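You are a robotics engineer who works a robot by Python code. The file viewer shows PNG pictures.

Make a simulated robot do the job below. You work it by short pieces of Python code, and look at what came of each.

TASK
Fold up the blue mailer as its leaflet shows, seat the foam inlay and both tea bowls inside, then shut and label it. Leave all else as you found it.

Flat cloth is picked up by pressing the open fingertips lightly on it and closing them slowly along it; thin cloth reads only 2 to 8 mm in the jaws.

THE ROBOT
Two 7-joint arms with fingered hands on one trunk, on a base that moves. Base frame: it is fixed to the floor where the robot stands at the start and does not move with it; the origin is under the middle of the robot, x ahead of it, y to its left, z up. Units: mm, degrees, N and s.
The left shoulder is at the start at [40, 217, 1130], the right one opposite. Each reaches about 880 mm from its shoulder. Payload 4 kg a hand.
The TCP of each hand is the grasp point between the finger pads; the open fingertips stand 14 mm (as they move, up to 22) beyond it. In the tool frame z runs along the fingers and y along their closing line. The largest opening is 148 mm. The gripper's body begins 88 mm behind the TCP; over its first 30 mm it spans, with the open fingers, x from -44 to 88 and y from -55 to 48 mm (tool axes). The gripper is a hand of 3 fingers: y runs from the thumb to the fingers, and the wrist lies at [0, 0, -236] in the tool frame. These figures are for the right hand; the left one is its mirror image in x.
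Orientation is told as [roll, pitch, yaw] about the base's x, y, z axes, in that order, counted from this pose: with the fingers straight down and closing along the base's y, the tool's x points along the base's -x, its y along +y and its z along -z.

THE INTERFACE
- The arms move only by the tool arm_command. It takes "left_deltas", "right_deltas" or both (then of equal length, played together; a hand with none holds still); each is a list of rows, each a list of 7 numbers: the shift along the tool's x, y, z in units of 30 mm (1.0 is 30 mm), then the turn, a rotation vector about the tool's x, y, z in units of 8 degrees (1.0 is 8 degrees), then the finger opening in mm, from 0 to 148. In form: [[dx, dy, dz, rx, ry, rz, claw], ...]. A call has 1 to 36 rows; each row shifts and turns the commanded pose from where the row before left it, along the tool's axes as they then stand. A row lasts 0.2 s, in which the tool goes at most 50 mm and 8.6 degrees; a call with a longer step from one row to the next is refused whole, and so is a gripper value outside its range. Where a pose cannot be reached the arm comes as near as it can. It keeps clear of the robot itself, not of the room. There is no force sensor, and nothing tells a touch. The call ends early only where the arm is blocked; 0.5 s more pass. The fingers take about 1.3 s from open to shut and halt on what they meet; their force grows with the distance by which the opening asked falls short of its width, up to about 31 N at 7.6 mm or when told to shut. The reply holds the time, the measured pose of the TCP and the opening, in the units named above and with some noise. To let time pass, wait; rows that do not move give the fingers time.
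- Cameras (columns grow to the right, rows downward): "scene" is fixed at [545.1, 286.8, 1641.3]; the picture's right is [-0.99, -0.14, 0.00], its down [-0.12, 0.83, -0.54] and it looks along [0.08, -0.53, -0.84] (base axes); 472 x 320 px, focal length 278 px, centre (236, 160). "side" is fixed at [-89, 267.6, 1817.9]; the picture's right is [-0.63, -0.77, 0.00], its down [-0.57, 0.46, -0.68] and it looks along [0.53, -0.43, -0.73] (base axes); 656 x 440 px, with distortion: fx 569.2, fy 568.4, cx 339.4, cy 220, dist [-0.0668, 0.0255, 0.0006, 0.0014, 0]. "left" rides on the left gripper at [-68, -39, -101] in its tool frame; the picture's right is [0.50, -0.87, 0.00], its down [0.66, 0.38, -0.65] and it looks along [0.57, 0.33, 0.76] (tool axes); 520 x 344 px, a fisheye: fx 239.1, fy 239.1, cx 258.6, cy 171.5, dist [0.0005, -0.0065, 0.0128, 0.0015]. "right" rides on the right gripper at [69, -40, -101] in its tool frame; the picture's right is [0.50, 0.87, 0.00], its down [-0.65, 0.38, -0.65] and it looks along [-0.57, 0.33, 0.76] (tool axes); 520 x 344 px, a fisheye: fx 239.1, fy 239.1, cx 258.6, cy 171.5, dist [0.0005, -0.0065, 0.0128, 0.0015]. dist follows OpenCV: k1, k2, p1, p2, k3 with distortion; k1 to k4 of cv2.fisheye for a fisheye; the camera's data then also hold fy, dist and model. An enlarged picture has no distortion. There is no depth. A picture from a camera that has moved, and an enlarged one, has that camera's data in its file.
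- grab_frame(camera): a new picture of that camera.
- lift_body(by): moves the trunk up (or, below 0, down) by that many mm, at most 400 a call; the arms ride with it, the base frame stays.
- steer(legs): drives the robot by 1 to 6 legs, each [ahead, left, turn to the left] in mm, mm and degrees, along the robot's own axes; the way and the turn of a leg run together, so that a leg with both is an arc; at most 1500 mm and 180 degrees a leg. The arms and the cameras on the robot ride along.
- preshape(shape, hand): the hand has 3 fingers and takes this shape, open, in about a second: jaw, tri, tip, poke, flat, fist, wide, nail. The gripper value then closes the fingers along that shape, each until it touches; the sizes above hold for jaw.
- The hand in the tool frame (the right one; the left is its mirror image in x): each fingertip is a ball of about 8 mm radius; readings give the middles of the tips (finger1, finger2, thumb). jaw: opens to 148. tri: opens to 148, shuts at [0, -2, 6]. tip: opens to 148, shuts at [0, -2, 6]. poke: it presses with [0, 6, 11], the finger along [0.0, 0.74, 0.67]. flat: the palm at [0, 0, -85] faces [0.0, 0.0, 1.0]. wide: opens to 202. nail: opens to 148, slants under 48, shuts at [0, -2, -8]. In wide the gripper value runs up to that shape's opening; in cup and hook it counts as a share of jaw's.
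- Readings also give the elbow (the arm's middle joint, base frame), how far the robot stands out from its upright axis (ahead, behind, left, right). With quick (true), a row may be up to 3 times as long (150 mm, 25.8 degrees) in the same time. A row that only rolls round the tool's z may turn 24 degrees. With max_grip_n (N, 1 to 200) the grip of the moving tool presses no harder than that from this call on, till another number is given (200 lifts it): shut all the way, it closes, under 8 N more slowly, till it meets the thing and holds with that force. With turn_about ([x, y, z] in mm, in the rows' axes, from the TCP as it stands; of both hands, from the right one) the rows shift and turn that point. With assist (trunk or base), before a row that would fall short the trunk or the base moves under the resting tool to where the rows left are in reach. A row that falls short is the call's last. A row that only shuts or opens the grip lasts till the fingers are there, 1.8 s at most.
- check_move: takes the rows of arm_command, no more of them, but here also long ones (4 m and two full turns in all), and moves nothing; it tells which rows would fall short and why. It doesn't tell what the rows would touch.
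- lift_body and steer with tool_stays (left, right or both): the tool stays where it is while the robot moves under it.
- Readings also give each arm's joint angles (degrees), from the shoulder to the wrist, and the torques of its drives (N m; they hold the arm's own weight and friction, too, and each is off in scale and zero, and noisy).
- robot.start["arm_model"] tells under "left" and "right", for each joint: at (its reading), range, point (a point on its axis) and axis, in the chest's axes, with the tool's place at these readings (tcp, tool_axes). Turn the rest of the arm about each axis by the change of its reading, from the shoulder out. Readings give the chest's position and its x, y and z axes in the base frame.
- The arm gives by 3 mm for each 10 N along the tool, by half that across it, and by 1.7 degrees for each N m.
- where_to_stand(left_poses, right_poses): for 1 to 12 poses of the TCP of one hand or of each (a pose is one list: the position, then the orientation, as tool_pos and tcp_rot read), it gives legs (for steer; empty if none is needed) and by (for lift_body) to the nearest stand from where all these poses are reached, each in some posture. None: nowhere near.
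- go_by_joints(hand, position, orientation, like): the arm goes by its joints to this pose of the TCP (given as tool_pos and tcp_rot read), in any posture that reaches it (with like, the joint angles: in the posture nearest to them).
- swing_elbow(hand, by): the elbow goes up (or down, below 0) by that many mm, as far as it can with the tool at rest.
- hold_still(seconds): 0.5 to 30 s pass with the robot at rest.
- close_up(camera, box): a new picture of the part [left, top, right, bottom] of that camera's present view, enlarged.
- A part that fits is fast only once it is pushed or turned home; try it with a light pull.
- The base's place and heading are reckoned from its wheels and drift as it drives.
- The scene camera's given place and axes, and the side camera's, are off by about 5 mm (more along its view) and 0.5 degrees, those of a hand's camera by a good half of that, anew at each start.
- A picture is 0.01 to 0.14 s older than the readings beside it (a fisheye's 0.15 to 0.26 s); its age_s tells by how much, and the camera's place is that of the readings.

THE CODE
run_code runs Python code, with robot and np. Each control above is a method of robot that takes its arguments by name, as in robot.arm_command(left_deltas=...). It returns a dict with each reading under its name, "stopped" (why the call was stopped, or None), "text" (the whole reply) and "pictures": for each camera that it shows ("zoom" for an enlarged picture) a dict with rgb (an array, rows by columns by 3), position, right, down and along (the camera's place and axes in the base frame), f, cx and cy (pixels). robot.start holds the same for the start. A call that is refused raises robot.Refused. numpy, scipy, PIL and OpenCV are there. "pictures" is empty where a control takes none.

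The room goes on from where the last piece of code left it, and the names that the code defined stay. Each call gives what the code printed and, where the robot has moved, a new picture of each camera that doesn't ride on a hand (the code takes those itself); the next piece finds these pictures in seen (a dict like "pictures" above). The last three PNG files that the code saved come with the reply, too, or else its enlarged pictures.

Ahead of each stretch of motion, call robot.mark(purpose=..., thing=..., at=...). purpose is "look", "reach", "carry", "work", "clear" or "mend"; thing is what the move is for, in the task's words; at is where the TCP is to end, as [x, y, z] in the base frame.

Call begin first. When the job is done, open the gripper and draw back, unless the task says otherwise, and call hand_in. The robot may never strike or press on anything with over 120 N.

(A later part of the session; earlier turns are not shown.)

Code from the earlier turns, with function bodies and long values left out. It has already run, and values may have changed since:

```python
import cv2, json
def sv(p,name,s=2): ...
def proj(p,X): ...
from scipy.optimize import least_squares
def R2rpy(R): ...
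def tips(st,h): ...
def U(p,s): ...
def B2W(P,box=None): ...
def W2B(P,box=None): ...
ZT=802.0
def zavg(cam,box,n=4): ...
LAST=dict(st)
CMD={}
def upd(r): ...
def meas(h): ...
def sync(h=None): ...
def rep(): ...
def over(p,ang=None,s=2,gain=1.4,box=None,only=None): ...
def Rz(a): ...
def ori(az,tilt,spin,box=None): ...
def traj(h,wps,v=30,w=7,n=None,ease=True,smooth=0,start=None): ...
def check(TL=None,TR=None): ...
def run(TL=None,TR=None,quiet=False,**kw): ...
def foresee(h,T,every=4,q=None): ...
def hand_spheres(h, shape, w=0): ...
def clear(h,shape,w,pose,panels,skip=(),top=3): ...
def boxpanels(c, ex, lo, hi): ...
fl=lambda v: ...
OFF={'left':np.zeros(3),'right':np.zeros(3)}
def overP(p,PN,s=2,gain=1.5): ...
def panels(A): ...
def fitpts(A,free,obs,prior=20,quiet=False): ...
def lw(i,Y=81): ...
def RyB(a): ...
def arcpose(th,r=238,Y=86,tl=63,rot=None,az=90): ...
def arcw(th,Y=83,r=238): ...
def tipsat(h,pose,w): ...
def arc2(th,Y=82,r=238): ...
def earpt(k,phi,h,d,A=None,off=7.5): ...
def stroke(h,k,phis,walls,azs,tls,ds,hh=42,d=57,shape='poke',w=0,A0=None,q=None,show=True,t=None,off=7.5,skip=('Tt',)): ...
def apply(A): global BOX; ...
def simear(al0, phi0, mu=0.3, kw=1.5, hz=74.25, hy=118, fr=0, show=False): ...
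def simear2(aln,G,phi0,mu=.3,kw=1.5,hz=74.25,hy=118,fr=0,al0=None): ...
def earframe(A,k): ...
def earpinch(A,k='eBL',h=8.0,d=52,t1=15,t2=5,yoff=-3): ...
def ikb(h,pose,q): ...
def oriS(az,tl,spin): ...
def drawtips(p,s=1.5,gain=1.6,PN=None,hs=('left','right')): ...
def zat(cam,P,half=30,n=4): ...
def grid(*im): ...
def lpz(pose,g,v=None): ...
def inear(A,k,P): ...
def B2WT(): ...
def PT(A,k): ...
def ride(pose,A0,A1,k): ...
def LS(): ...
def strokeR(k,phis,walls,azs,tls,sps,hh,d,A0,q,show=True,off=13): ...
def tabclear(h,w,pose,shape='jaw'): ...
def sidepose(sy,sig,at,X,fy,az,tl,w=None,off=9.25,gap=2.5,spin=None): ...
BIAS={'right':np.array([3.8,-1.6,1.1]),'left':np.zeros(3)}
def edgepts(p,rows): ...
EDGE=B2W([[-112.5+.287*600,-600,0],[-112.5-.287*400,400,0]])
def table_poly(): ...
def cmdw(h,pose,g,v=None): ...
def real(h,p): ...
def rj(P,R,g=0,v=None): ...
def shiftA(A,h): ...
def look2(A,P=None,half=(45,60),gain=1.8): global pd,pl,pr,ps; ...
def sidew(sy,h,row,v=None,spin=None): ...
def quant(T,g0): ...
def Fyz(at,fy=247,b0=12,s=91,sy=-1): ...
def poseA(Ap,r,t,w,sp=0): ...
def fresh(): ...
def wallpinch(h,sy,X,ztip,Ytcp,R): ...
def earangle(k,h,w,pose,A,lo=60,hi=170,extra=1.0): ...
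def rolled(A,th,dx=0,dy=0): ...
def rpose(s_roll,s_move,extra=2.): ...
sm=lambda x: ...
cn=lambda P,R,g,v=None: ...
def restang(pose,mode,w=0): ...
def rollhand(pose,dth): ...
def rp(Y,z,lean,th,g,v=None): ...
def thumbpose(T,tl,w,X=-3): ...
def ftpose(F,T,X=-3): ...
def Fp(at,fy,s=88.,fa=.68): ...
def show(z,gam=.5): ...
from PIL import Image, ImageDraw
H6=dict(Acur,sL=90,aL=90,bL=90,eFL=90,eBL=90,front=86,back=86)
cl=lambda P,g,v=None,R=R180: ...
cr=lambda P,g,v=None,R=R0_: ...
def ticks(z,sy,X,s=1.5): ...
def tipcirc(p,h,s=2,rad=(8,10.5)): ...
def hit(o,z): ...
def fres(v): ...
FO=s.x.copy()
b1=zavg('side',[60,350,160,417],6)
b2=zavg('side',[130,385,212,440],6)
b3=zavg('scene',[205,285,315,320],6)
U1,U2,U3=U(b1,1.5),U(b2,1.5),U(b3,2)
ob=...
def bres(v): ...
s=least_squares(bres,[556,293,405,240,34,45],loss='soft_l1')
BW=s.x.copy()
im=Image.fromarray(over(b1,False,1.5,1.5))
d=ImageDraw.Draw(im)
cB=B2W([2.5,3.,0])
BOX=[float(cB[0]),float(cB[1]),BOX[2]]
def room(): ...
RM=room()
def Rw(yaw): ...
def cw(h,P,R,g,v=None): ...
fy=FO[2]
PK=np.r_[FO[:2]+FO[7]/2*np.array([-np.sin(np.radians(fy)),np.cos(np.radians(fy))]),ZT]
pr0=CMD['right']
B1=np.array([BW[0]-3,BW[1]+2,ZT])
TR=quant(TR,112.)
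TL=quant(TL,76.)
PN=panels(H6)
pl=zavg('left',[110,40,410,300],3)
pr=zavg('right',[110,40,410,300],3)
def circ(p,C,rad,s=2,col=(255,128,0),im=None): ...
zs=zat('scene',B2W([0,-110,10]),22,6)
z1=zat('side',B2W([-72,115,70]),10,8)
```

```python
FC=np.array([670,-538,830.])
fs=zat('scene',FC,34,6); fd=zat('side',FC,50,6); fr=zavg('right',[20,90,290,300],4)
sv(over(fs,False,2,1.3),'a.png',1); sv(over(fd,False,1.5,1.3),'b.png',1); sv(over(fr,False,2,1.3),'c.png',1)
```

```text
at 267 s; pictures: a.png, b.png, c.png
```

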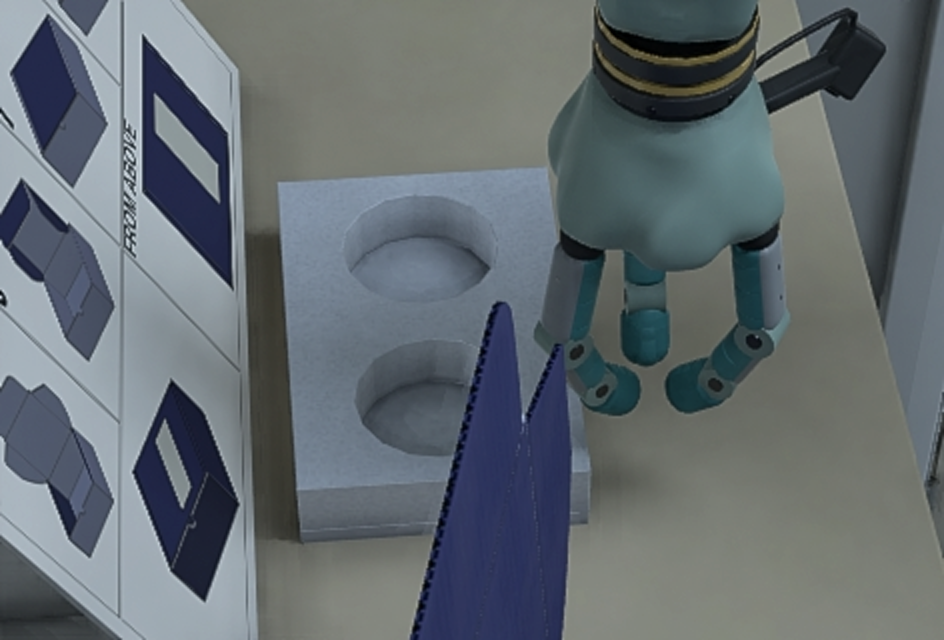

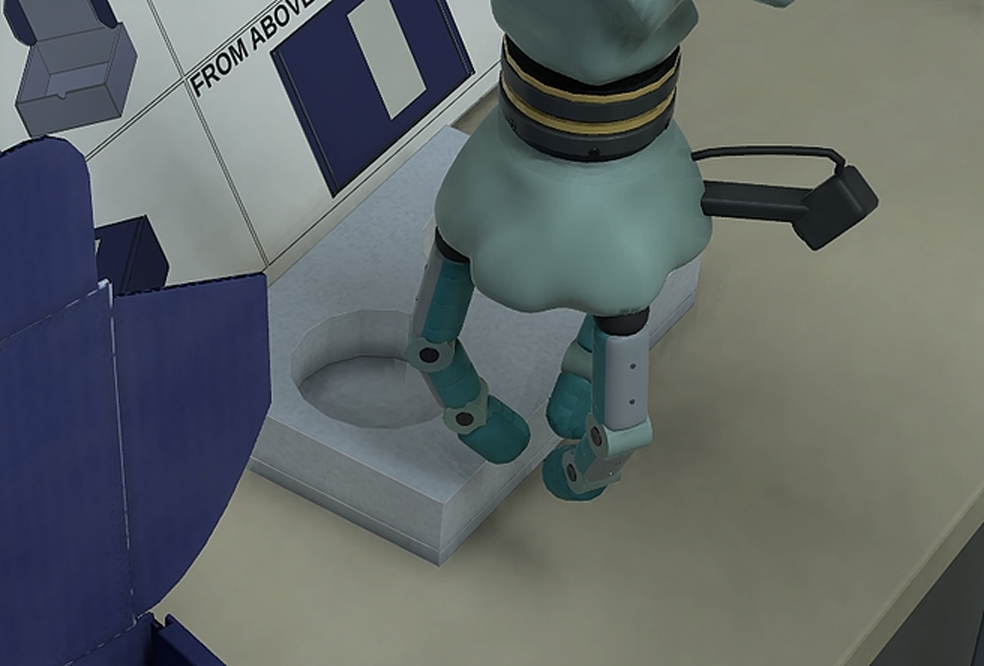

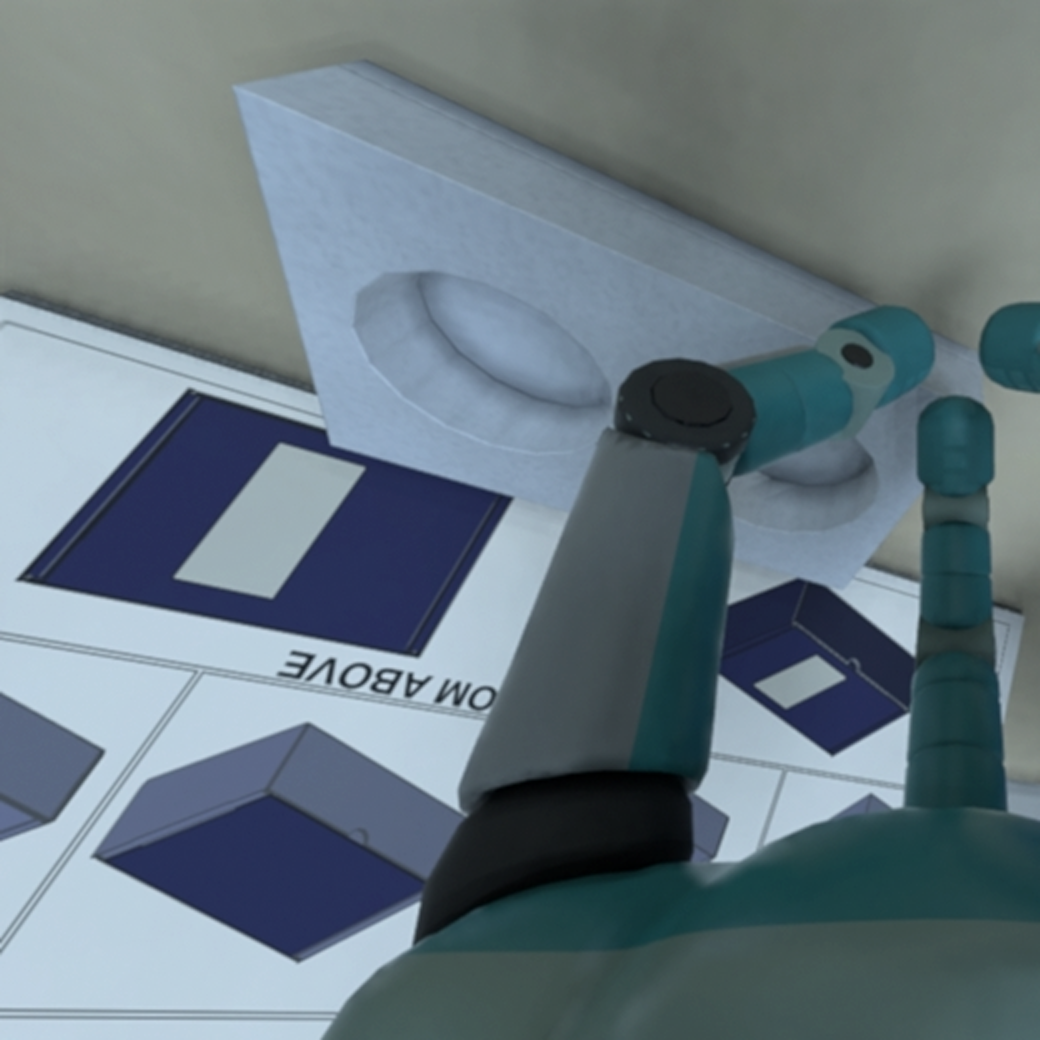

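```python
Ud,Us,Ur=U(fd,1.5),U(fs,2),U(fr,2)
cor=[((1,-1,1),Us(278,183)),((1,1,1),Us(297,489)),((1,1,0),Us(301,542)),((-1,1,1),Us(590,469)),((-1,1,0),Us(588,523)),((-1,1,1),Ud(444,504)),((-1,1,0),Ud(440,566)),((1,-1,1),Ud(448,125)),((-1,-1,1),Ur(233,87)),((-1,-1,0),Ur(365,60)),((1,-1,1),Ur(332,446)),((1,1,1),Ur(848,588))]
rim=[(-1,1,Us(*p)) for p in[(344,247),(365,211),(416,194),(470,208),(497,248),(475,287),(422,302),(370,287)]]+[(1,1,Us(*p)) for p in[(356,395),(380,355),(432,339),(380,440),(436,455)]]+[(1,1,Ud(*p)) for p in[(291,370),(305,335),(360,311),(320,415),(385,428)]]
rim+=[(-1,1,Ur(*p)) for p in[(353,318),(385,273),(470,280),(560,330),(612,400),(560,453),(470,440),(400,395)]]+[(1,1,Ur(*p)) for p in[(877,480),(850,520),(790,531)]]
x0=FO.copy(); x0[:2]=[690,-545]
s=least_squares(lambda v:np.r_[fres(v),(v[8:10]-FO[8:10])],x0,loss='soft_l1'); print(dict(zip('cx cy yaw W L H rad sp zb rb dx dy sx sy'.split(),s.x.round(1).tolist())),np.abs(s.fun).max().round(1),s.fun.std().round(2))
FO0=FO; FO=s.x.copy(); print('moved',FO[:3]-FO0[:3])
# leaflet plane, rectified
zl=zavg('right',[10,180,160,300],6); LFZ=zl; LFS=zat('scene',[800,-600,850],16,8)
sv(over(zl,False,2,1.2),'a.png',1); sv(over(LFS,False,2,1.4),'b.png',1)
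```

```text
{'cx': 696.1, 'cy': -534.9, 'yaw': 13.7, 'W': 123.1, 'L': 187.2, 'H': 34.5, 'rad': 34.4, 'sp': 91.9, 'zb': 10.2, 'rb': 34.5, 'dx': -4.4, 'dy': 3.8, 'sx': -4.8, 'sy': 5.3} 2.7 0.75
moved [92.5 -2.2  0.4]
at 267 s; pictures: a.png, b.png
```

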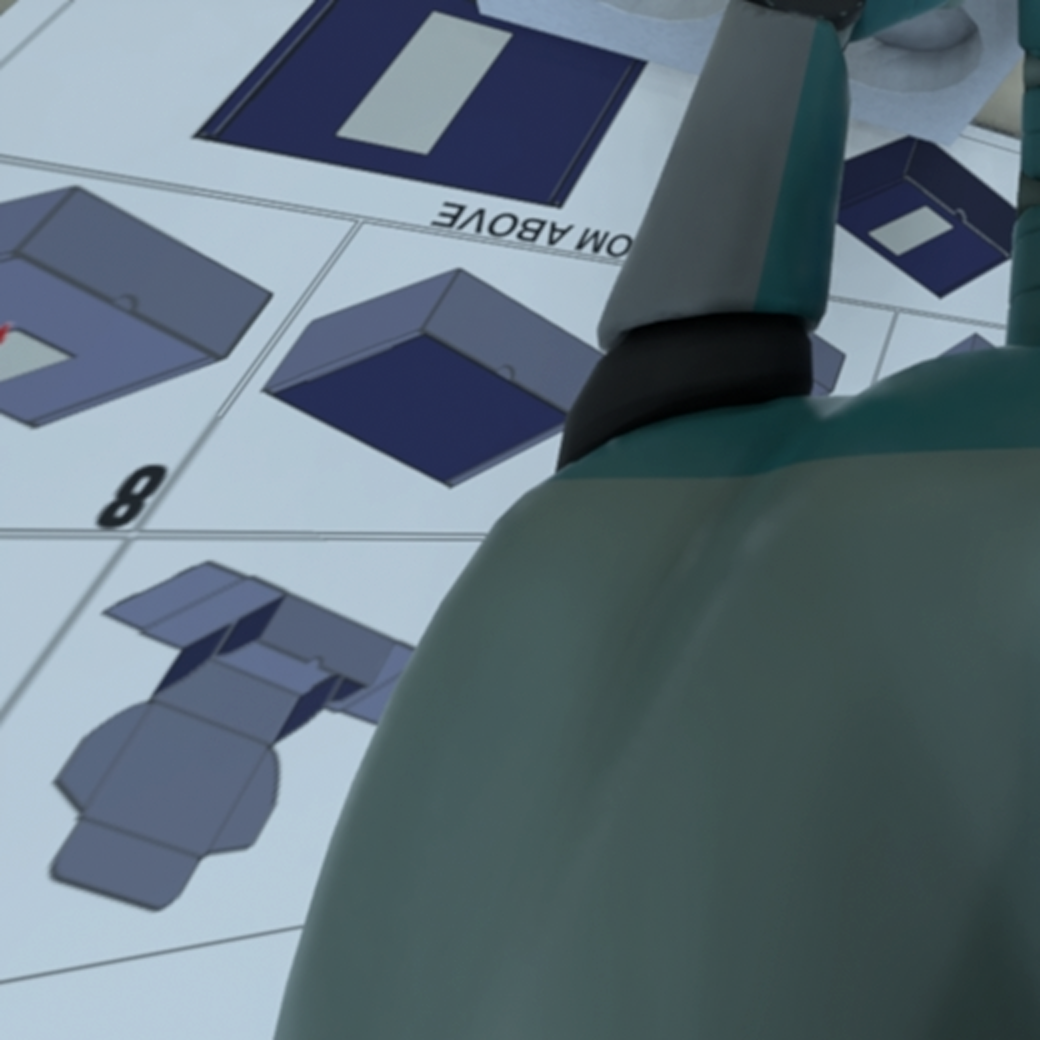

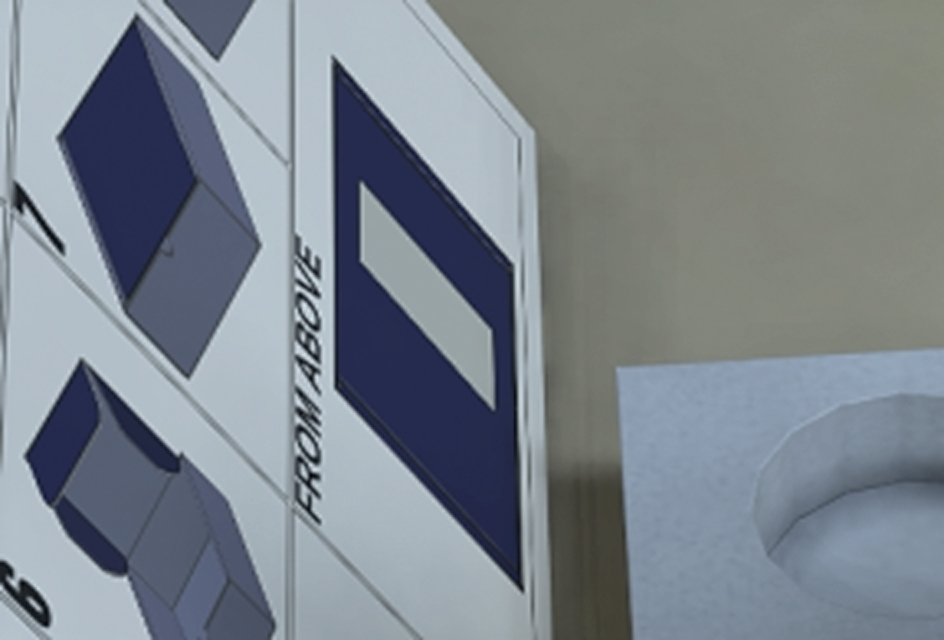

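```python
def labelpos(boxpx,labpx,Wd=238.5,D=156):
    Hm=cv2.getPerspectiveTransform(np.float32(boxpx),np.float32([[D/2,-Wd/2],[-D/2,-Wd/2],[-D/2,Wd/2],[D/2,Wd/2]]))
    q=cv2.perspectiveTransform(np.float32([labpx]),Hm)[0]; print(q.round(1).tolist(),'centre',q.mean(0).round(1),'size',(q[0,0]+q[3,0]-q[1,0]-q[2,0])/2,(q[2,1]+q[3,1]-q[0,1]-q[1,1])/2)
labelpos([(333,56),(513,269),(524,594),(336,386)],[(360,181),(492,330),(495,411),(361,260)])
hl=lambda a,b: np.cross([*a,1.],[*b,1.]); x=np.cross(hl((191,389),(326,430)),hl((417,657),(513,497))); print(x[:2]/x[2])
labelpos([(17,579),(191,389),tuple(x[:2]/x[2]),(417,657)],[(173,578),(279,443),(366,466),(274,599)])
# bowl from the left camera
Ul=U(pl,2); ob1=[Ul(*p) for p in[(404,395),(418,335),(465,288),(540,270),(610,287),(660,335),(675,395),(655,455),(605,495),(540,510),(470,494),(422,450)]]
v=BW.copy()
def bres2(x): 
    r=[np.linalg.norm(hit(o,ZT+x[3])[:2]-x[:2])-x[2] for o in ob1]
    r+=[np.linalg.norm(hit(o,ZT+x[3])[:2]+x[4:6]-x[:2])-x[2] for i,o in ob if i==0 and o[0] is b1]
    return np.r_[r,(x[4:6]-[-3.5,3])/3]
s=least_squares(bres2,[563,296,35.8,45,-3,3]); print(s.x.round(1),s.fun.std().round(2))
for hh in (38,42,45):
    s2=least_squares(lambda x:[np.linalg.norm(hit(o,ZT+hh)[:2]-x[:2])-x[2] for o in ob1],[563,296,35.8]); s3=least_squares(lambda x:[np.linalg.norm(hit(o,ZT+hh)[:2]-x[:2])-x[2] for i,o in ob if i==0 and o[0] is b1],[563,296,35.8]); print(hh,s2.x.round(1),s3.x.round(1))
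print(meas('left')[0],meas('right')[0])
```

```text
[[56.5, -48.599998474121094], [-56.599998474121094, -51.900001525878906], [-57.099998474121094, 7.5], [56.5, 9.100000381469727]] centre [ -0.2 -21. ] size 113.3422 58.530052
[518.2 488.4]
[[57.5, -49.400001525878906], [-57.0, -50.900001525878906], [-58.79999923706055, 8.5], [57.29999923706055, 11.100000381469727]] centre [ -0.3 -20.2] size 115.29439 59.959732
[567.6 294.4  35.9  45.8   4.1  -1.3] 0.69
38 [570.3 290.6  37.8] [568.6 296.   36.2]
42 [569.  292.5  36.9] [565.9 295.9  36. ]
45 [568.  294.   36.1] [563.9 295.8  35.9]
[559.3 297.2 895. ] [ 592.7 -490.2  868.9]
at 267 s; pictures: none, as the robot has not moved
```

```python
LABEL=(0.,-20.5)
fy=FO[2]; PK=np.r_[FO[:2]+FO[7]/2*np.array([-np.sin(np.radians(fy)),np.cos(np.radians(fy))]),ZT]; print(PK)
T=traj('right',[cw('right',PK+[0,0,60],Rw(fy),14,30),cw('right',PK+[0,0,31],Rw(fy),14,16)]); print(check(None,T))
print(LAST['stands out'],LAST['robot x, y, heading'],EDGE)
print(robot.where_to_stand(right_poses=[fl(PK+[0,0,31])+fl(R2rpy(Rw(fy))),fl(B2W([0,46,35]))+[0,0,0]],left_poses=[[568,295,845,0,0,150],fl(B2W([0,-46,60]))+[0,0,150]])['text'])
```

```text
[ 685.2 -490.3  802. ]
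right hand would fall short: row 5 (row 5: the arm is stretched; short by 5.0 mm and 0.0 degrees; no clear posture reaches the last pose from here; it does with the base 100.0 mm ahead and 0.0 to the left; it does with the tool turned by [4.0, -15.0, 0.0] degrees about the base axes; with assist the robot looks for a place from which the rows are in reach)
right fingertips at the last pose, as now bent (base frame): [[670.0, -486.0, 827.0], [696.0, -480.0, 828.0], [688.0, -505.0, 827.0]]
[634.0, 276.0, 563.0, 517.0] [13.2, -136.0, -0.0] [[ 522.4 -712.9  802. ]
 [ 260.2  293.9  802. ]]
legs: [[150.0, -150.0, 0.0]]
by: 0.0
at 267 s; pictures: scene, side
```

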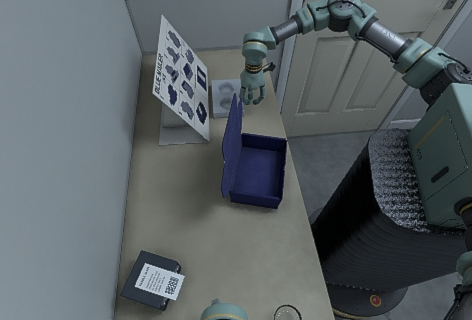

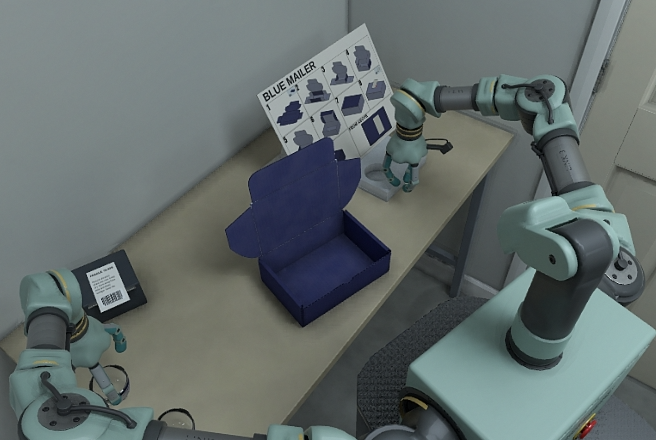

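```python
robot.mark(purpose='reach',thing="the foam inlay, which now lies further away",at=fl(meas('right')[0]+[55,0,0]))
r=upd(robot.steer(legs=[[55,0,0]],tool_stays='left')); print(r['stopped'],LAST['robot x, y, heading'],meas('left')[0],meas('right')[0],LAST['left_width'],LAST['right_width']); sync(); rep()
pl=zavg('left',[110,40,410,300],3); pr=zavg('right',[60,60,360,300],3)
B1=np.array([567.6,294.4,ZT])
circ(pl,B1+[0,0,45.5],36).save('a.png'); im=circ(pr,PK+[0,0,34.5],34.4); circ(pr,PK+[0,0,34.5]-FO[7]*np.array([-np.sin(np.radians(fy)),np.cos(np.radians(fy)),0]),34.4,im=im).save('b.png')
```

```text
None [61.4, -135.0, -0.1] [559.7 297.8 895.5] [ 646.2 -488.3  867.9] 97.8 14.3
left box [ 39.6 488.4  93.5] err [0. 0. 0.] [0. 0. 0.] w 97.8 q [ 114.   60. -126.   91. -104.   89.   59.] tq [14.42, -5.71, 6.67, -1.38, 0.11, 0.2, -0.01]
right box [ 115.2 -298.9   65.9] err [0. 0. 0.] [0. 0. 0.] w 14.3 q [ 105.   41. -125.   73.  -94.   82.   78.] tq [18.5, -1.61, 5.76, -1.13, -0.09, 0.13, 0.01]
t 268.8 stopped None
at 269 s; pictures: scene, side, a.png, b.png
```

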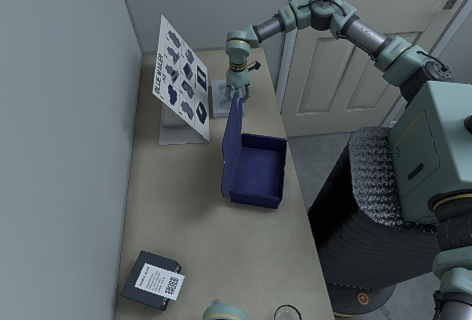

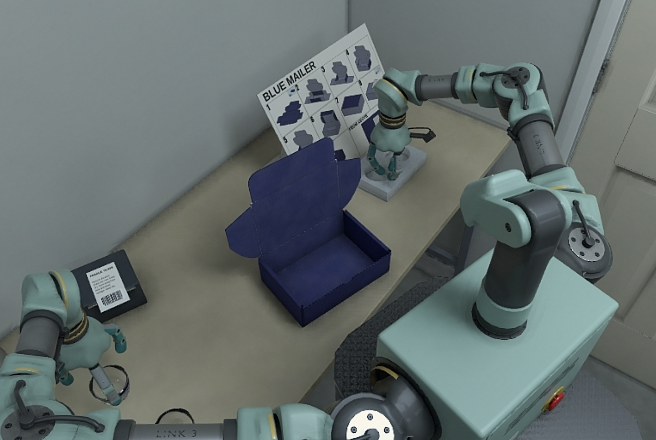

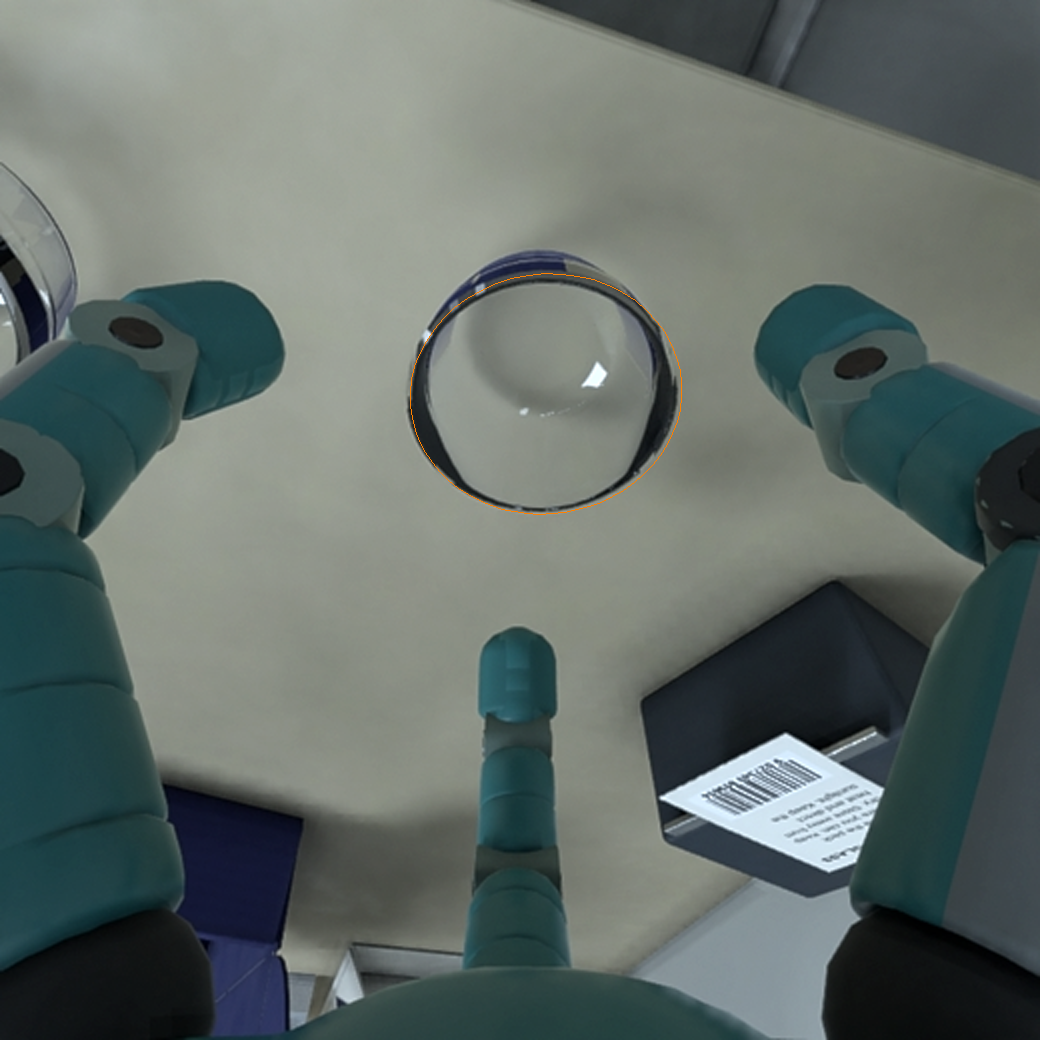

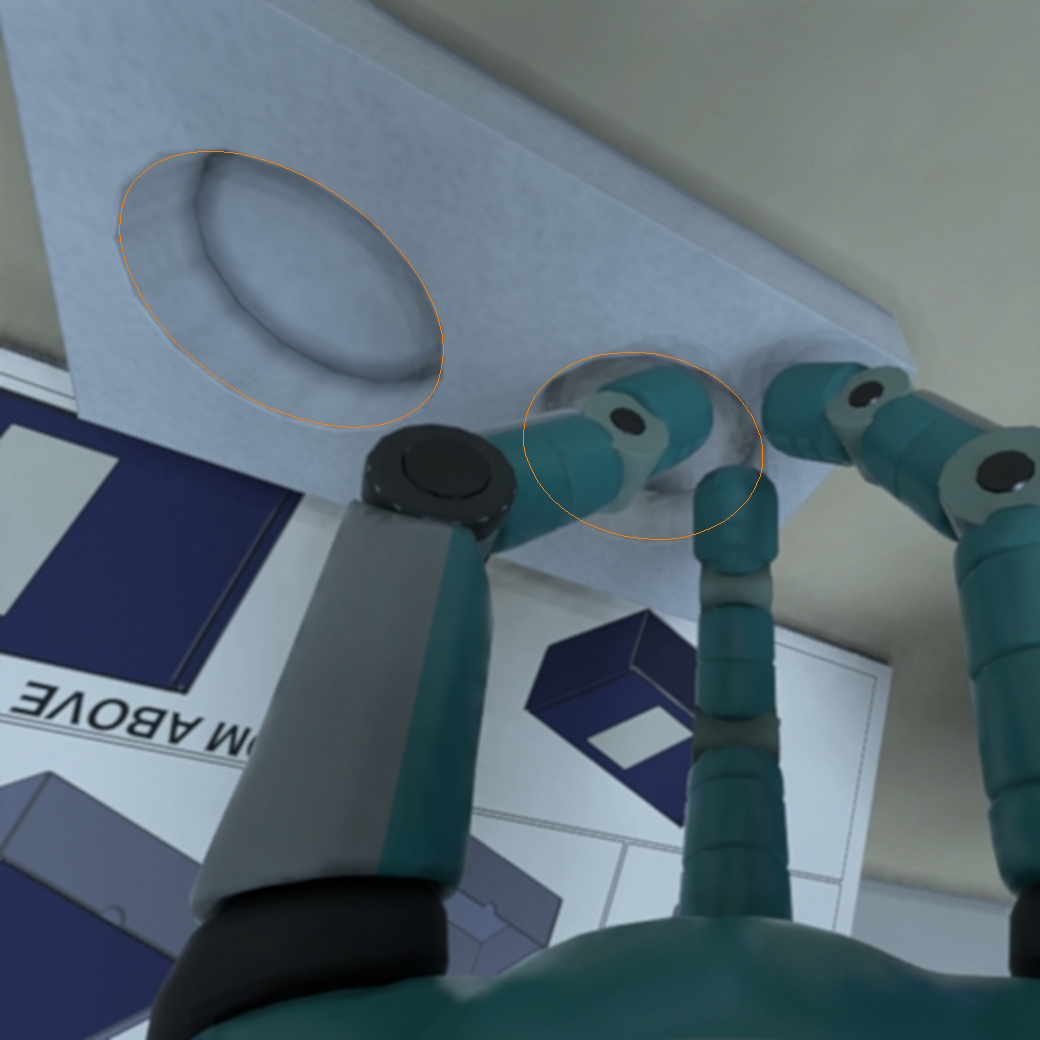

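```python
OFF['left']=np.array([-1.5,-.5,1.]); OFF['right']=np.array([.5,-1.5,1.5])
B1g=B1+[1,.6,0]
TR=traj('right',[cw('right',PK+[-4,0,60],Rw(fy),14,18),cw('right',PK+[0,0,48],Rw(fy),14,10),cw('right',PK+[0,0,31],Rw(fy),14,9)],smooth=.5)
TL=traj('left',[cw('left',B1g+[0,0,72],Rw(150),100,14),cw('left',B1g+[0,0,43],Rw(150),100,10)],smooth=.5,n=len(TR))
print(check(TL,TR))
robot.mark(purpose='reach',thing="the foam inlay's pocket (right hand) and a tea bowl (left hand)",at=fl(TR[-1][0]))
r=run(TL,TR); print(meas('left')[0]-B1g,meas('right')[0]-PK)
pl=zavg('left',[110,40,410,300],3); pr=zavg('right',[110,60,410,300],3)
circ(pl,B1+[0,0,45.5],36,s=1.6).save('a.png'); circ(pr,PK+[0,0,34.5],34.4,s=1.6).save('b.png')
```

```text
every row is in reach
left fingertips at the last pose, as now bent (base frame): [[512.0, 296.0, 838.0], [599.0, 246.0, 838.0], [599.0, 347.0, 838.0]]
right fingertips at the last pose, as now bent (base frame): [[670.0, -485.0, 826.0], [695.0, -480.0, 827.0], [688.0, -504.0, 826.0]]
left box [ 49.1 485.1  43.7] err [-0.9 -0.8  1.7] [-0.1 -0.1 -0.2] w 97.8 q [ 106.   58. -125.   88. -104.   82.   62.] tq [14.79, -3.14, 6.6, -1.15, 0.04, 0.07, 0.02]
right box [ 153.5 -299.3   31.1] err [-0.2  0.6  1.6] [ 0.3 -0.3 -0.3] w 14.3 q [  97.   35. -123.   57.  -91.   82.   70.] tq [16.73, -0.86, 4.27, -1.08, 0.09, 0.11, -0.07]
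t 270.7 stopped None
[ 0.6 -0.3 43.7] [-0.7  2.1 31.1]
at 271 s; pictures: scene, side, a.png, b.png
```

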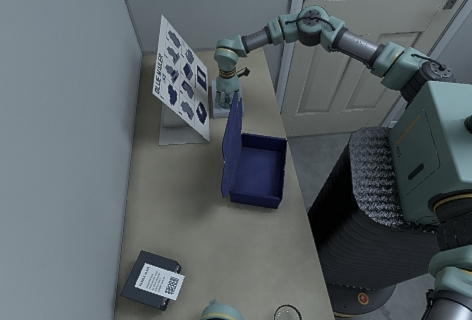

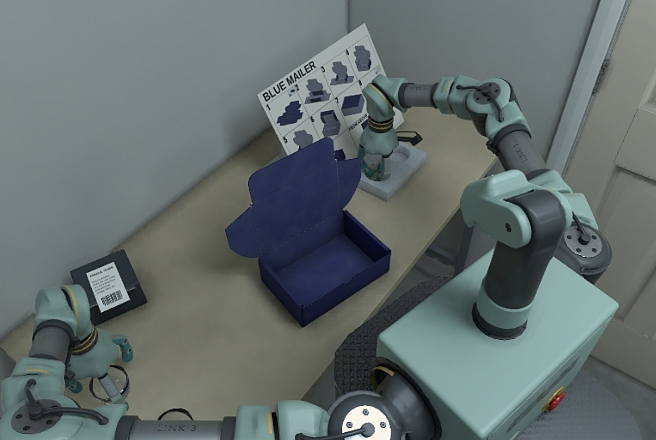

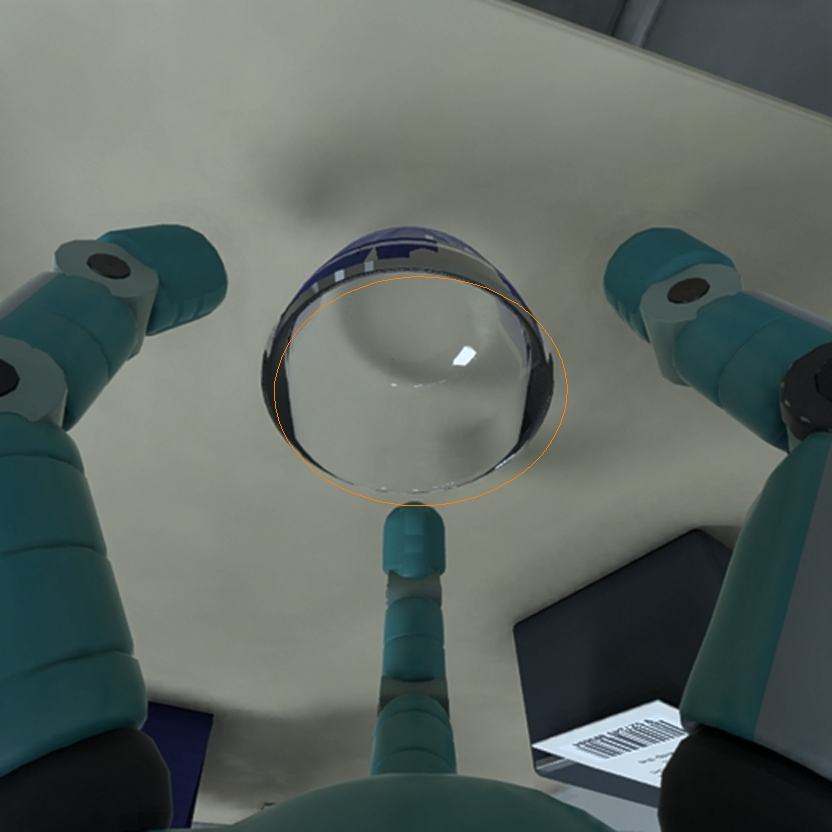

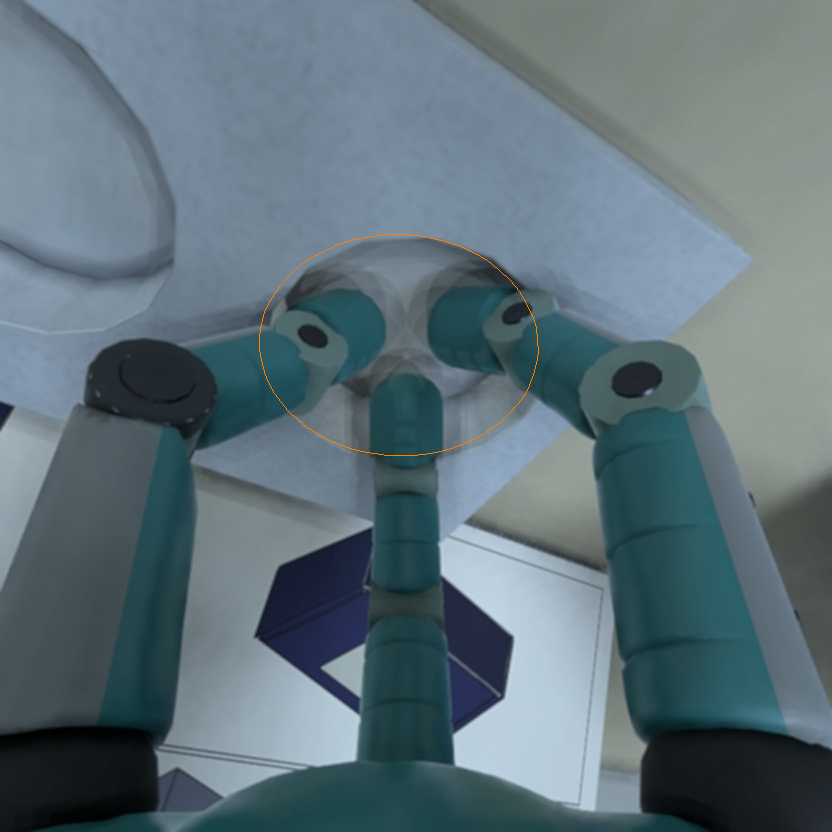

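```python
Ul=U(pl,1.6); ob1=[Ul(*p) for p in[(262,380),(280,320),(335,278),(410,264),(480,280),(535,322),(554,380),(535,435),(480,477),(410,492),(335,477),(282,437)]]
s=least_squares(lambda x:np.r_[[np.linalg.norm(hit(o,ZT+x[3])[:2]-x[:2])-x[2] for o in ob1],(x[2]-35.9)*3],[568,295,36,45]); print(s.x.round(1))
d=np.r_[s.x[:2]+[1,.6]-meas('left')[0][:2],0]; print(d)
d=np.clip(d,-3,3)
p,R=CMD['left']; TL=[(p+d,R,g) for g in(85.,66.,50.,0.,0.)]
p,R=CMD['right']; TR=[(p,R,g) for g in(24.,31.,38.,38.,38.)]
robot.mark(purpose='reach',thing="the foam inlay (right hand) and a tea bowl (left hand), gripped",at=fl(TR[-1][0]))
r=run(TL,TR,max_grip_n=10); print(LAST['left_fingertips'],LAST['right_fingertips'])
pl=zavg('left',[110,40,410,300],3); pr=zavg('right',[110,60,410,300],3); sv(np.hstack([over(pl,False,1.4,1.3),over(pr,False,1.4,1.3)]),'a.png',1)
```

```text
[563.8 294.4  35.9  42.4]
[-4.4  0.3  0. ]
left box [ 46.9 487.1  41.9] err [-0.1  0.8 -0.1] [-0.1 -0.1 -0.2] w 63.8 q [ 106.   58. -125.   88. -104.   82.   62.] tq [15.47, -3.91, 6.89, -1.49, 0.09, 0.19, 0.0]
right box [ 154.5 -300.2   38.2] err [ 0.8 -0.3  8.7] [ 0.5 -0.5 -0.5] w 35.0 q [  98.   35. -123.   56.  -91.   82.   69.] tq [9.99, -2.08, 1.96, 0.49, 0.15, -0.4, -0.05]
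t 274.7 stopped None
[[-33.6, 19.5, 4.7], [34.1, 19.9, 6.1], [-0.7, -39.7, 5.9]] [[22.0, 12.0, 6.8], [-21.5, 12.1, 6.4], [0.2, -25.4, 4.6]]
at 275 s; pictures: scene, side, a.png
```

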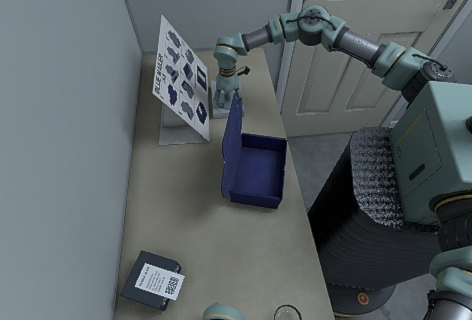

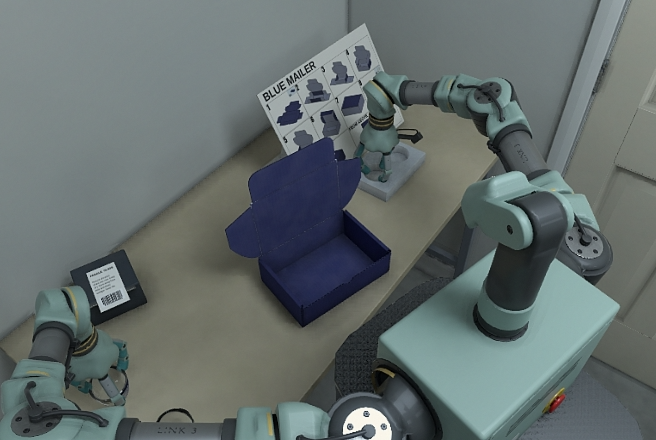

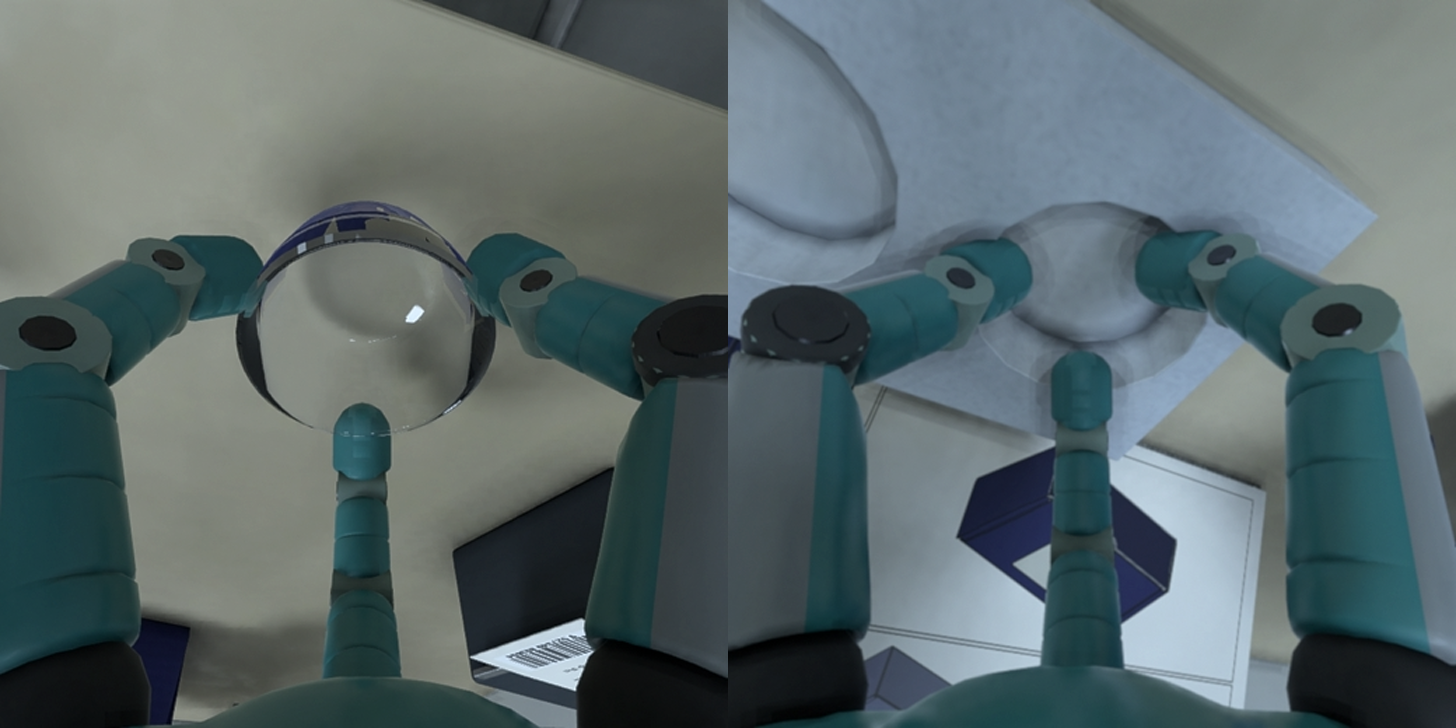

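```python
OFF['right']=np.array([.3,-.3,1.5])
ev=np.array([np.cos(np.radians(fy)),np.sin(np.radians(fy)),0])
def Rf(t,spin,yaw=None): return ori(0,t,spin,box=[0,0,fy if yaw is None else yaw])
TR=[cw('right',PK+[0,0,39],Rw(fy),22.),cw('right',PK+[0,0,49],Rw(fy),14.)]
TR+=quant(traj('right',[cw('right',PK-6*ev+[0,0,60],Rf(1,8),14,14),cw('right',PK-48*ev+[0,0,62],Rf(9,82),56,14),cw('right',PK-55.5*ev+[0,0,50],Rf(10,90),56,12),cw('right',PK-55.5*ev+[0,0,32.5],Rf(10,90),56,9)],w=8,smooth=.6,start=TR[-1]),14.)
def foamclear(pose,w,h='right',C0=None,yaw=None,z0=0):
    C,r_,tg=hand_spheres(h,'jaw',w); X=(pose[0]+C@pose[1].T-np.r_[FO[:2] if C0 is None else C0,ZT+z0])@Rz(fy if yaw is None else yaw)
    dx=np.abs(X[:,0])-FO[3]/2; dy=np.abs(X[:,1])-FO[4]/2; dout=np.where((dx>0)&(dy>0),np.hypot(dx,dy),np.maximum(dx,dy))
    dp=FO[6]-np.hypot(X[:,0],np.abs(X[:,1])-FO[7]/2); d2=np.maximum(dout,dp); dz=X[:,2]-FO[5]
    d=np.where((d2>0)&(dz>0),np.hypot(d2,dz),np.maximum(d2,dz)); d=np.minimum(d,np.where(dout<0,X[:,2]-FO[8],99))-r_; i=d.argmin(); return round(float(d[i]),1),tg[i]
for p,R,g in TR: print((p-PK).round(0),round(g),foamclear((real('right',p),R),g),clear('right','jaw',g,(real('right',p),R),dict(panels(H6),**RM),top=2))
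print(check(None,TR)); foresee('right',TR)
```

```text
[-0.  0. 38.] 22 (4.5, 'Bd') [(25.0, 'Tt', 'table'), (63.8, 'Bt', 'leaf')]
[-0.  0. 48.] 14 (13.2, 'Tt') [(35.0, 'Tt', 'table'), (71.2, 'Bm', 'leaf')]
[-2. -0. 51.] 14 (13.4, 'At') [(38.5, 'Bt', 'table'), (75.3, 'Bm', 'leaf')]
[-6. -1. 57.] 14 (14.7, 'At') [(44.2, 'Bt', 'table'), (82.4, 'Bt', 'leaf')]
[-10.  -2.  59.] 18 (13.4, 'At') [(45.9, 'Tt', 'table'), (87.0, 'Bt', 'leaf')]
[-15.  -3.  59.] 23 (12.8, 'At') [(45.8, 'Tt', 'table'), (91.4, 'Bt', 'leaf')]
[-19.  -4.  59.] 27 (13.4, 'At') [(45.6, 'Tt', 'table'), (95.2, 'Tt', 'leaf')]
[-23.  -5.  59.] 31 (13.6, 'Bt') [(45.3, 'Tt', 'table'), (95.0, 'Bp', 'dR')]
[-27.  -6.  60.] 36 (12.6, 'Bt') [(45.0, 'Tt', 'table'), (89.8, 'Bp', 'dR')]
[-31.  -7.  60.] 40 (13.0, 'Bt') [(44.6, 'Tt', 'table'), (85.7, 'Bp', 'dR')]
[-35.  -8.  60.] 44 (13.6, 'Bt') [(44.1, 'Tt', 'table'), (83.2, 'Bp', 'dR')]
[-39.  -9.  60.] 48 (14.2, 'Bt') [(43.5, 'Tt', 'table'), (82.5, 'Bp', 'dR')]
[-44. -10.  60.] 53 (15.0, 'Bt') [(43.0, 'Tt', 'table'), (83.7, 'Bp', 'dR')]
[-48. -11.  58.] 56 (13.2, 'Bt') [(39.5, 'Tt', 'table'), (87.5, 'Bp', 'dR')]
[-53. -13.  49.] 56 (7.1, 'Tt') [(30.5, 'Tt', 'table'), (93.6, 'Tm', 'leaf')]
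[-54. -13.  40.] 56 (5.3, 'Tt') [(21.7, 'Tt', 'table'), (90.3, 'Tm', 'leaf')]
[-54. -13.  34.] 56 (4.7, 'At') [(15.3, 'Tt', 'table'), (87.2, 'Tm', 'leaf')]
[-54. -13.  31.] 56 (2.2, 'Tt') [(12.3, 'Tt', 'table'), (85.8, 'Tm', 'leaf')]
every row is in reach
right fingertips at the last pose, as now bent (base frame): [[623.0, -529.0, 829.0], [612.0, -486.0, 829.0], [653.0, -499.0, 824.0]]
0 [  97.   33. -123.   53.  -91.   84.   66.] 0.0 [ 420. -528. 1157.]
4 [ 100.   34. -125.   55.  -91.   87.   49.] 0.0 [ 416. -532. 1172.]
8 [ 100.   35. -126.   56.  -90.   91.   17.] 0.2 [ 414. -535. 1175.]
12 [ 101.   35. -128.   58.  -91.   93.  -13.] 0.2 [ 413. -536. 1180.]
16 [  99.   35. -128.   59.  -91.   91.  -25.] 0.0 [ 413. -538. 1167.]
17 [  99.   35. -128.   59.  -91.   91.  -25.] 0.0 [ 413. -538. 1165.]
at 275 s; pictures: scene, side
```

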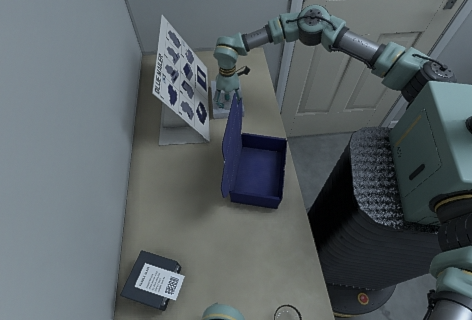

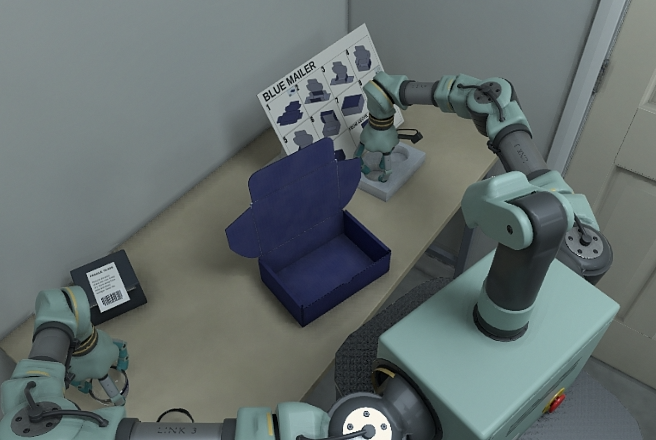

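```python
robot.mark(purpose='mend',thing="the foam inlay, taken by the wall of its pocket instead",at=fl(TR[-1][0]))
r=run(None,TR); print((tips(LAST,'right')-PK)@Rz(fy))
pr=zavg('right',[60,20,460,330],3)
def foamdraw(p,C,yaw,z0=0,s=1.8,gain=1.3,im=None):
    im=im or Image.fromarray(over(p,False,s,gain)); d=ImageDraw.Draw(im); Q=Rz(yaw)
    def ln(P,col=(255,128,0)):
        P=np.array(P,float); P=np.vstack([np.linspace(a,b,8) for a,b in zip(P[:-1],P[1:])]); q=(proj(p,P@Q.T+[C[0],C[1],ZT+z0])+.5)*s-.5
        if np.abs(q).max()<1e4: d.line([tuple(x) for x in q],fill=col)
    for z in(0,FO[5]): ln([[a*FO[3]/2,b*FO[4]/2,z] for a,b in[(1,1),(1,-1),(-1,-1),(-1,1),(1,1)]])
    for b in(1,-1): ln([[FO[6]*np.cos(t),b*FO[7]/2+FO[6]*np.sin(t),FO[5]] for t in np.linspace(0,2*np.pi,33)])
    return im
foamdraw(pr,FO[:2],fy).save('a.png')
```

```text
left box [ 48.3 485.8  41.3] err [ 1.3 -0.4 -0.7] [ 0.1 -0.1 -0.2] w 64.1 q [ 106.   58. -125.   88. -104.   82.   62.] tq [15.77, -3.31, 6.66, -1.43, 0.11, 0.18, -0.02]
right box [  98.5 -314.6   30.7] err [-1.3 -1.1 -0.3] [-0.1  0.2 -0.1] w 55.3 q [  99.   37. -126.   62.  -95.   92.  -23.] tq [18.88, -0.7, 5.26, -1.9, -0.03, 0.09, 0.07]
t 278.7 stopped None
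[[-75.7 -31.6  27.8]
 [-76.4  30.5  27.5]
 [-22.4  -0.2  18.5]]
at 279 s; pictures: scene, side, a.png
```

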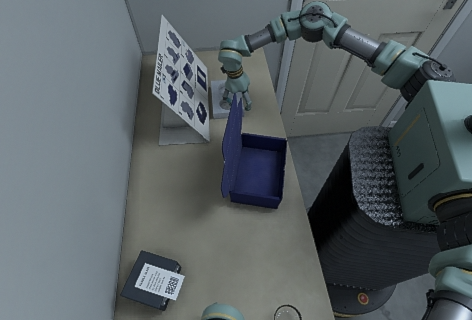

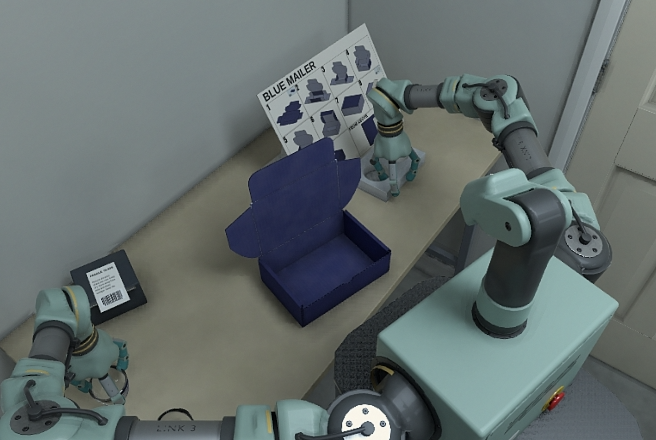

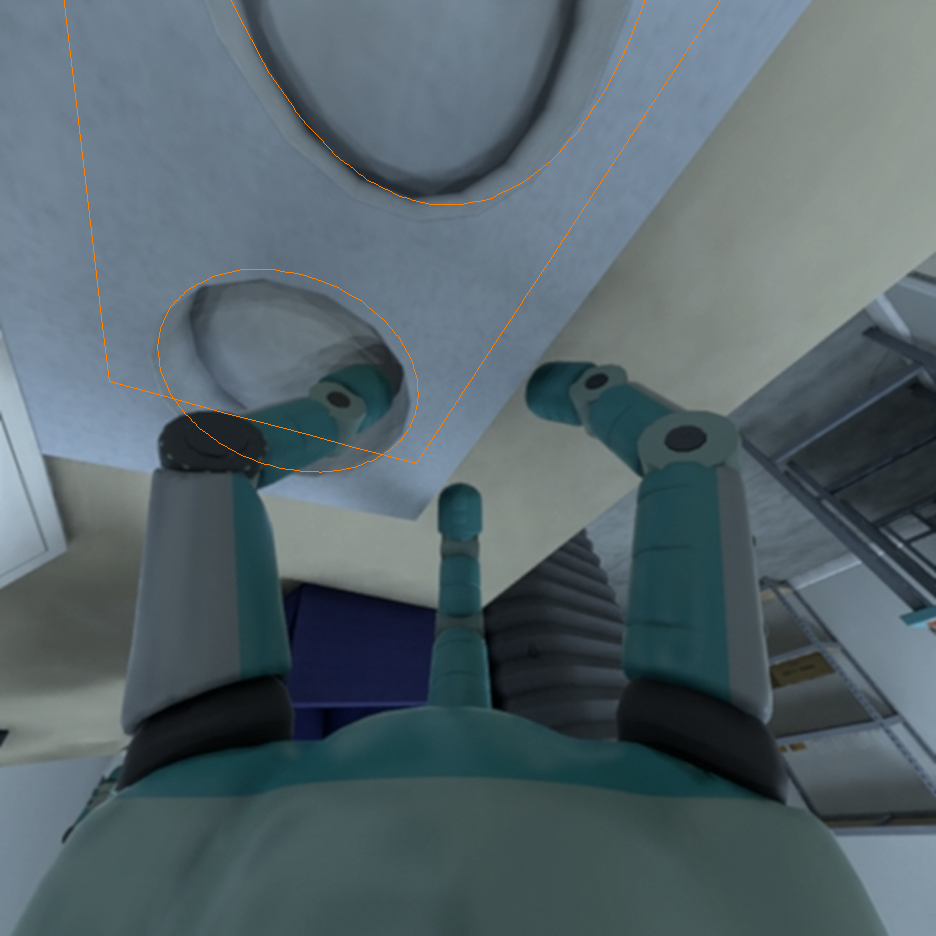

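```python
p,R=CMD['right']; TR=[(p+2*ev,R,44.),(p+3.3*ev,R,28.),(p+3.3*ev,R,0.)]
robot.mark(purpose='reach',thing="the foam inlay, pinched by the wall of its pocket",at=fl(TR[-1][0]))
r=run(None,TR,max_grip_n=12); print((tips(LAST,'right')-PK)@Rz(fy))
pr=zavg('right',[110,60,410,300],3); fs=zat('scene',[690,-538,830.],34,4)
foamdraw(pr,FO[:2],fy,s=1.6).save('a.png'); foamdraw(fs,FO[:2]+FO[12:14],fy,s=2).save('b.png')
pb=zat('scene',B2W([0,0,40]),50,4); sv(overP(pb,panels(H6),2,2),'c.png',1)
```

```text
left box [ 48.1 486.   41.4] err [ 1.1 -0.2 -0.6] [-0.1 -0.1 -0.2] w 64.1 q [ 106.   58. -125.   88. -104.   82.   62.] tq [15.43, -3.7, 6.79, -1.63, 0.07, 0.2, -0.06]
right box [ 103.2 -312.6   29.9] err [ 0.2  0.2 -1.1] [-0.1 -0.  -0.2] w 37.4 q [  98.   36. -125.   61.  -95.   92.  -23.] tq [19.36, 0.14, 5.16, -1.21, -0.11, 0.18, 0.05]
t 279.7 stopped None
[[-64.4 -11.9  29.4]
 [-64.   13.6  30.2]
 [-26.8   0.2  20.8]]
at 280 s; pictures: scene, side, a.png, b.png, c.png
```

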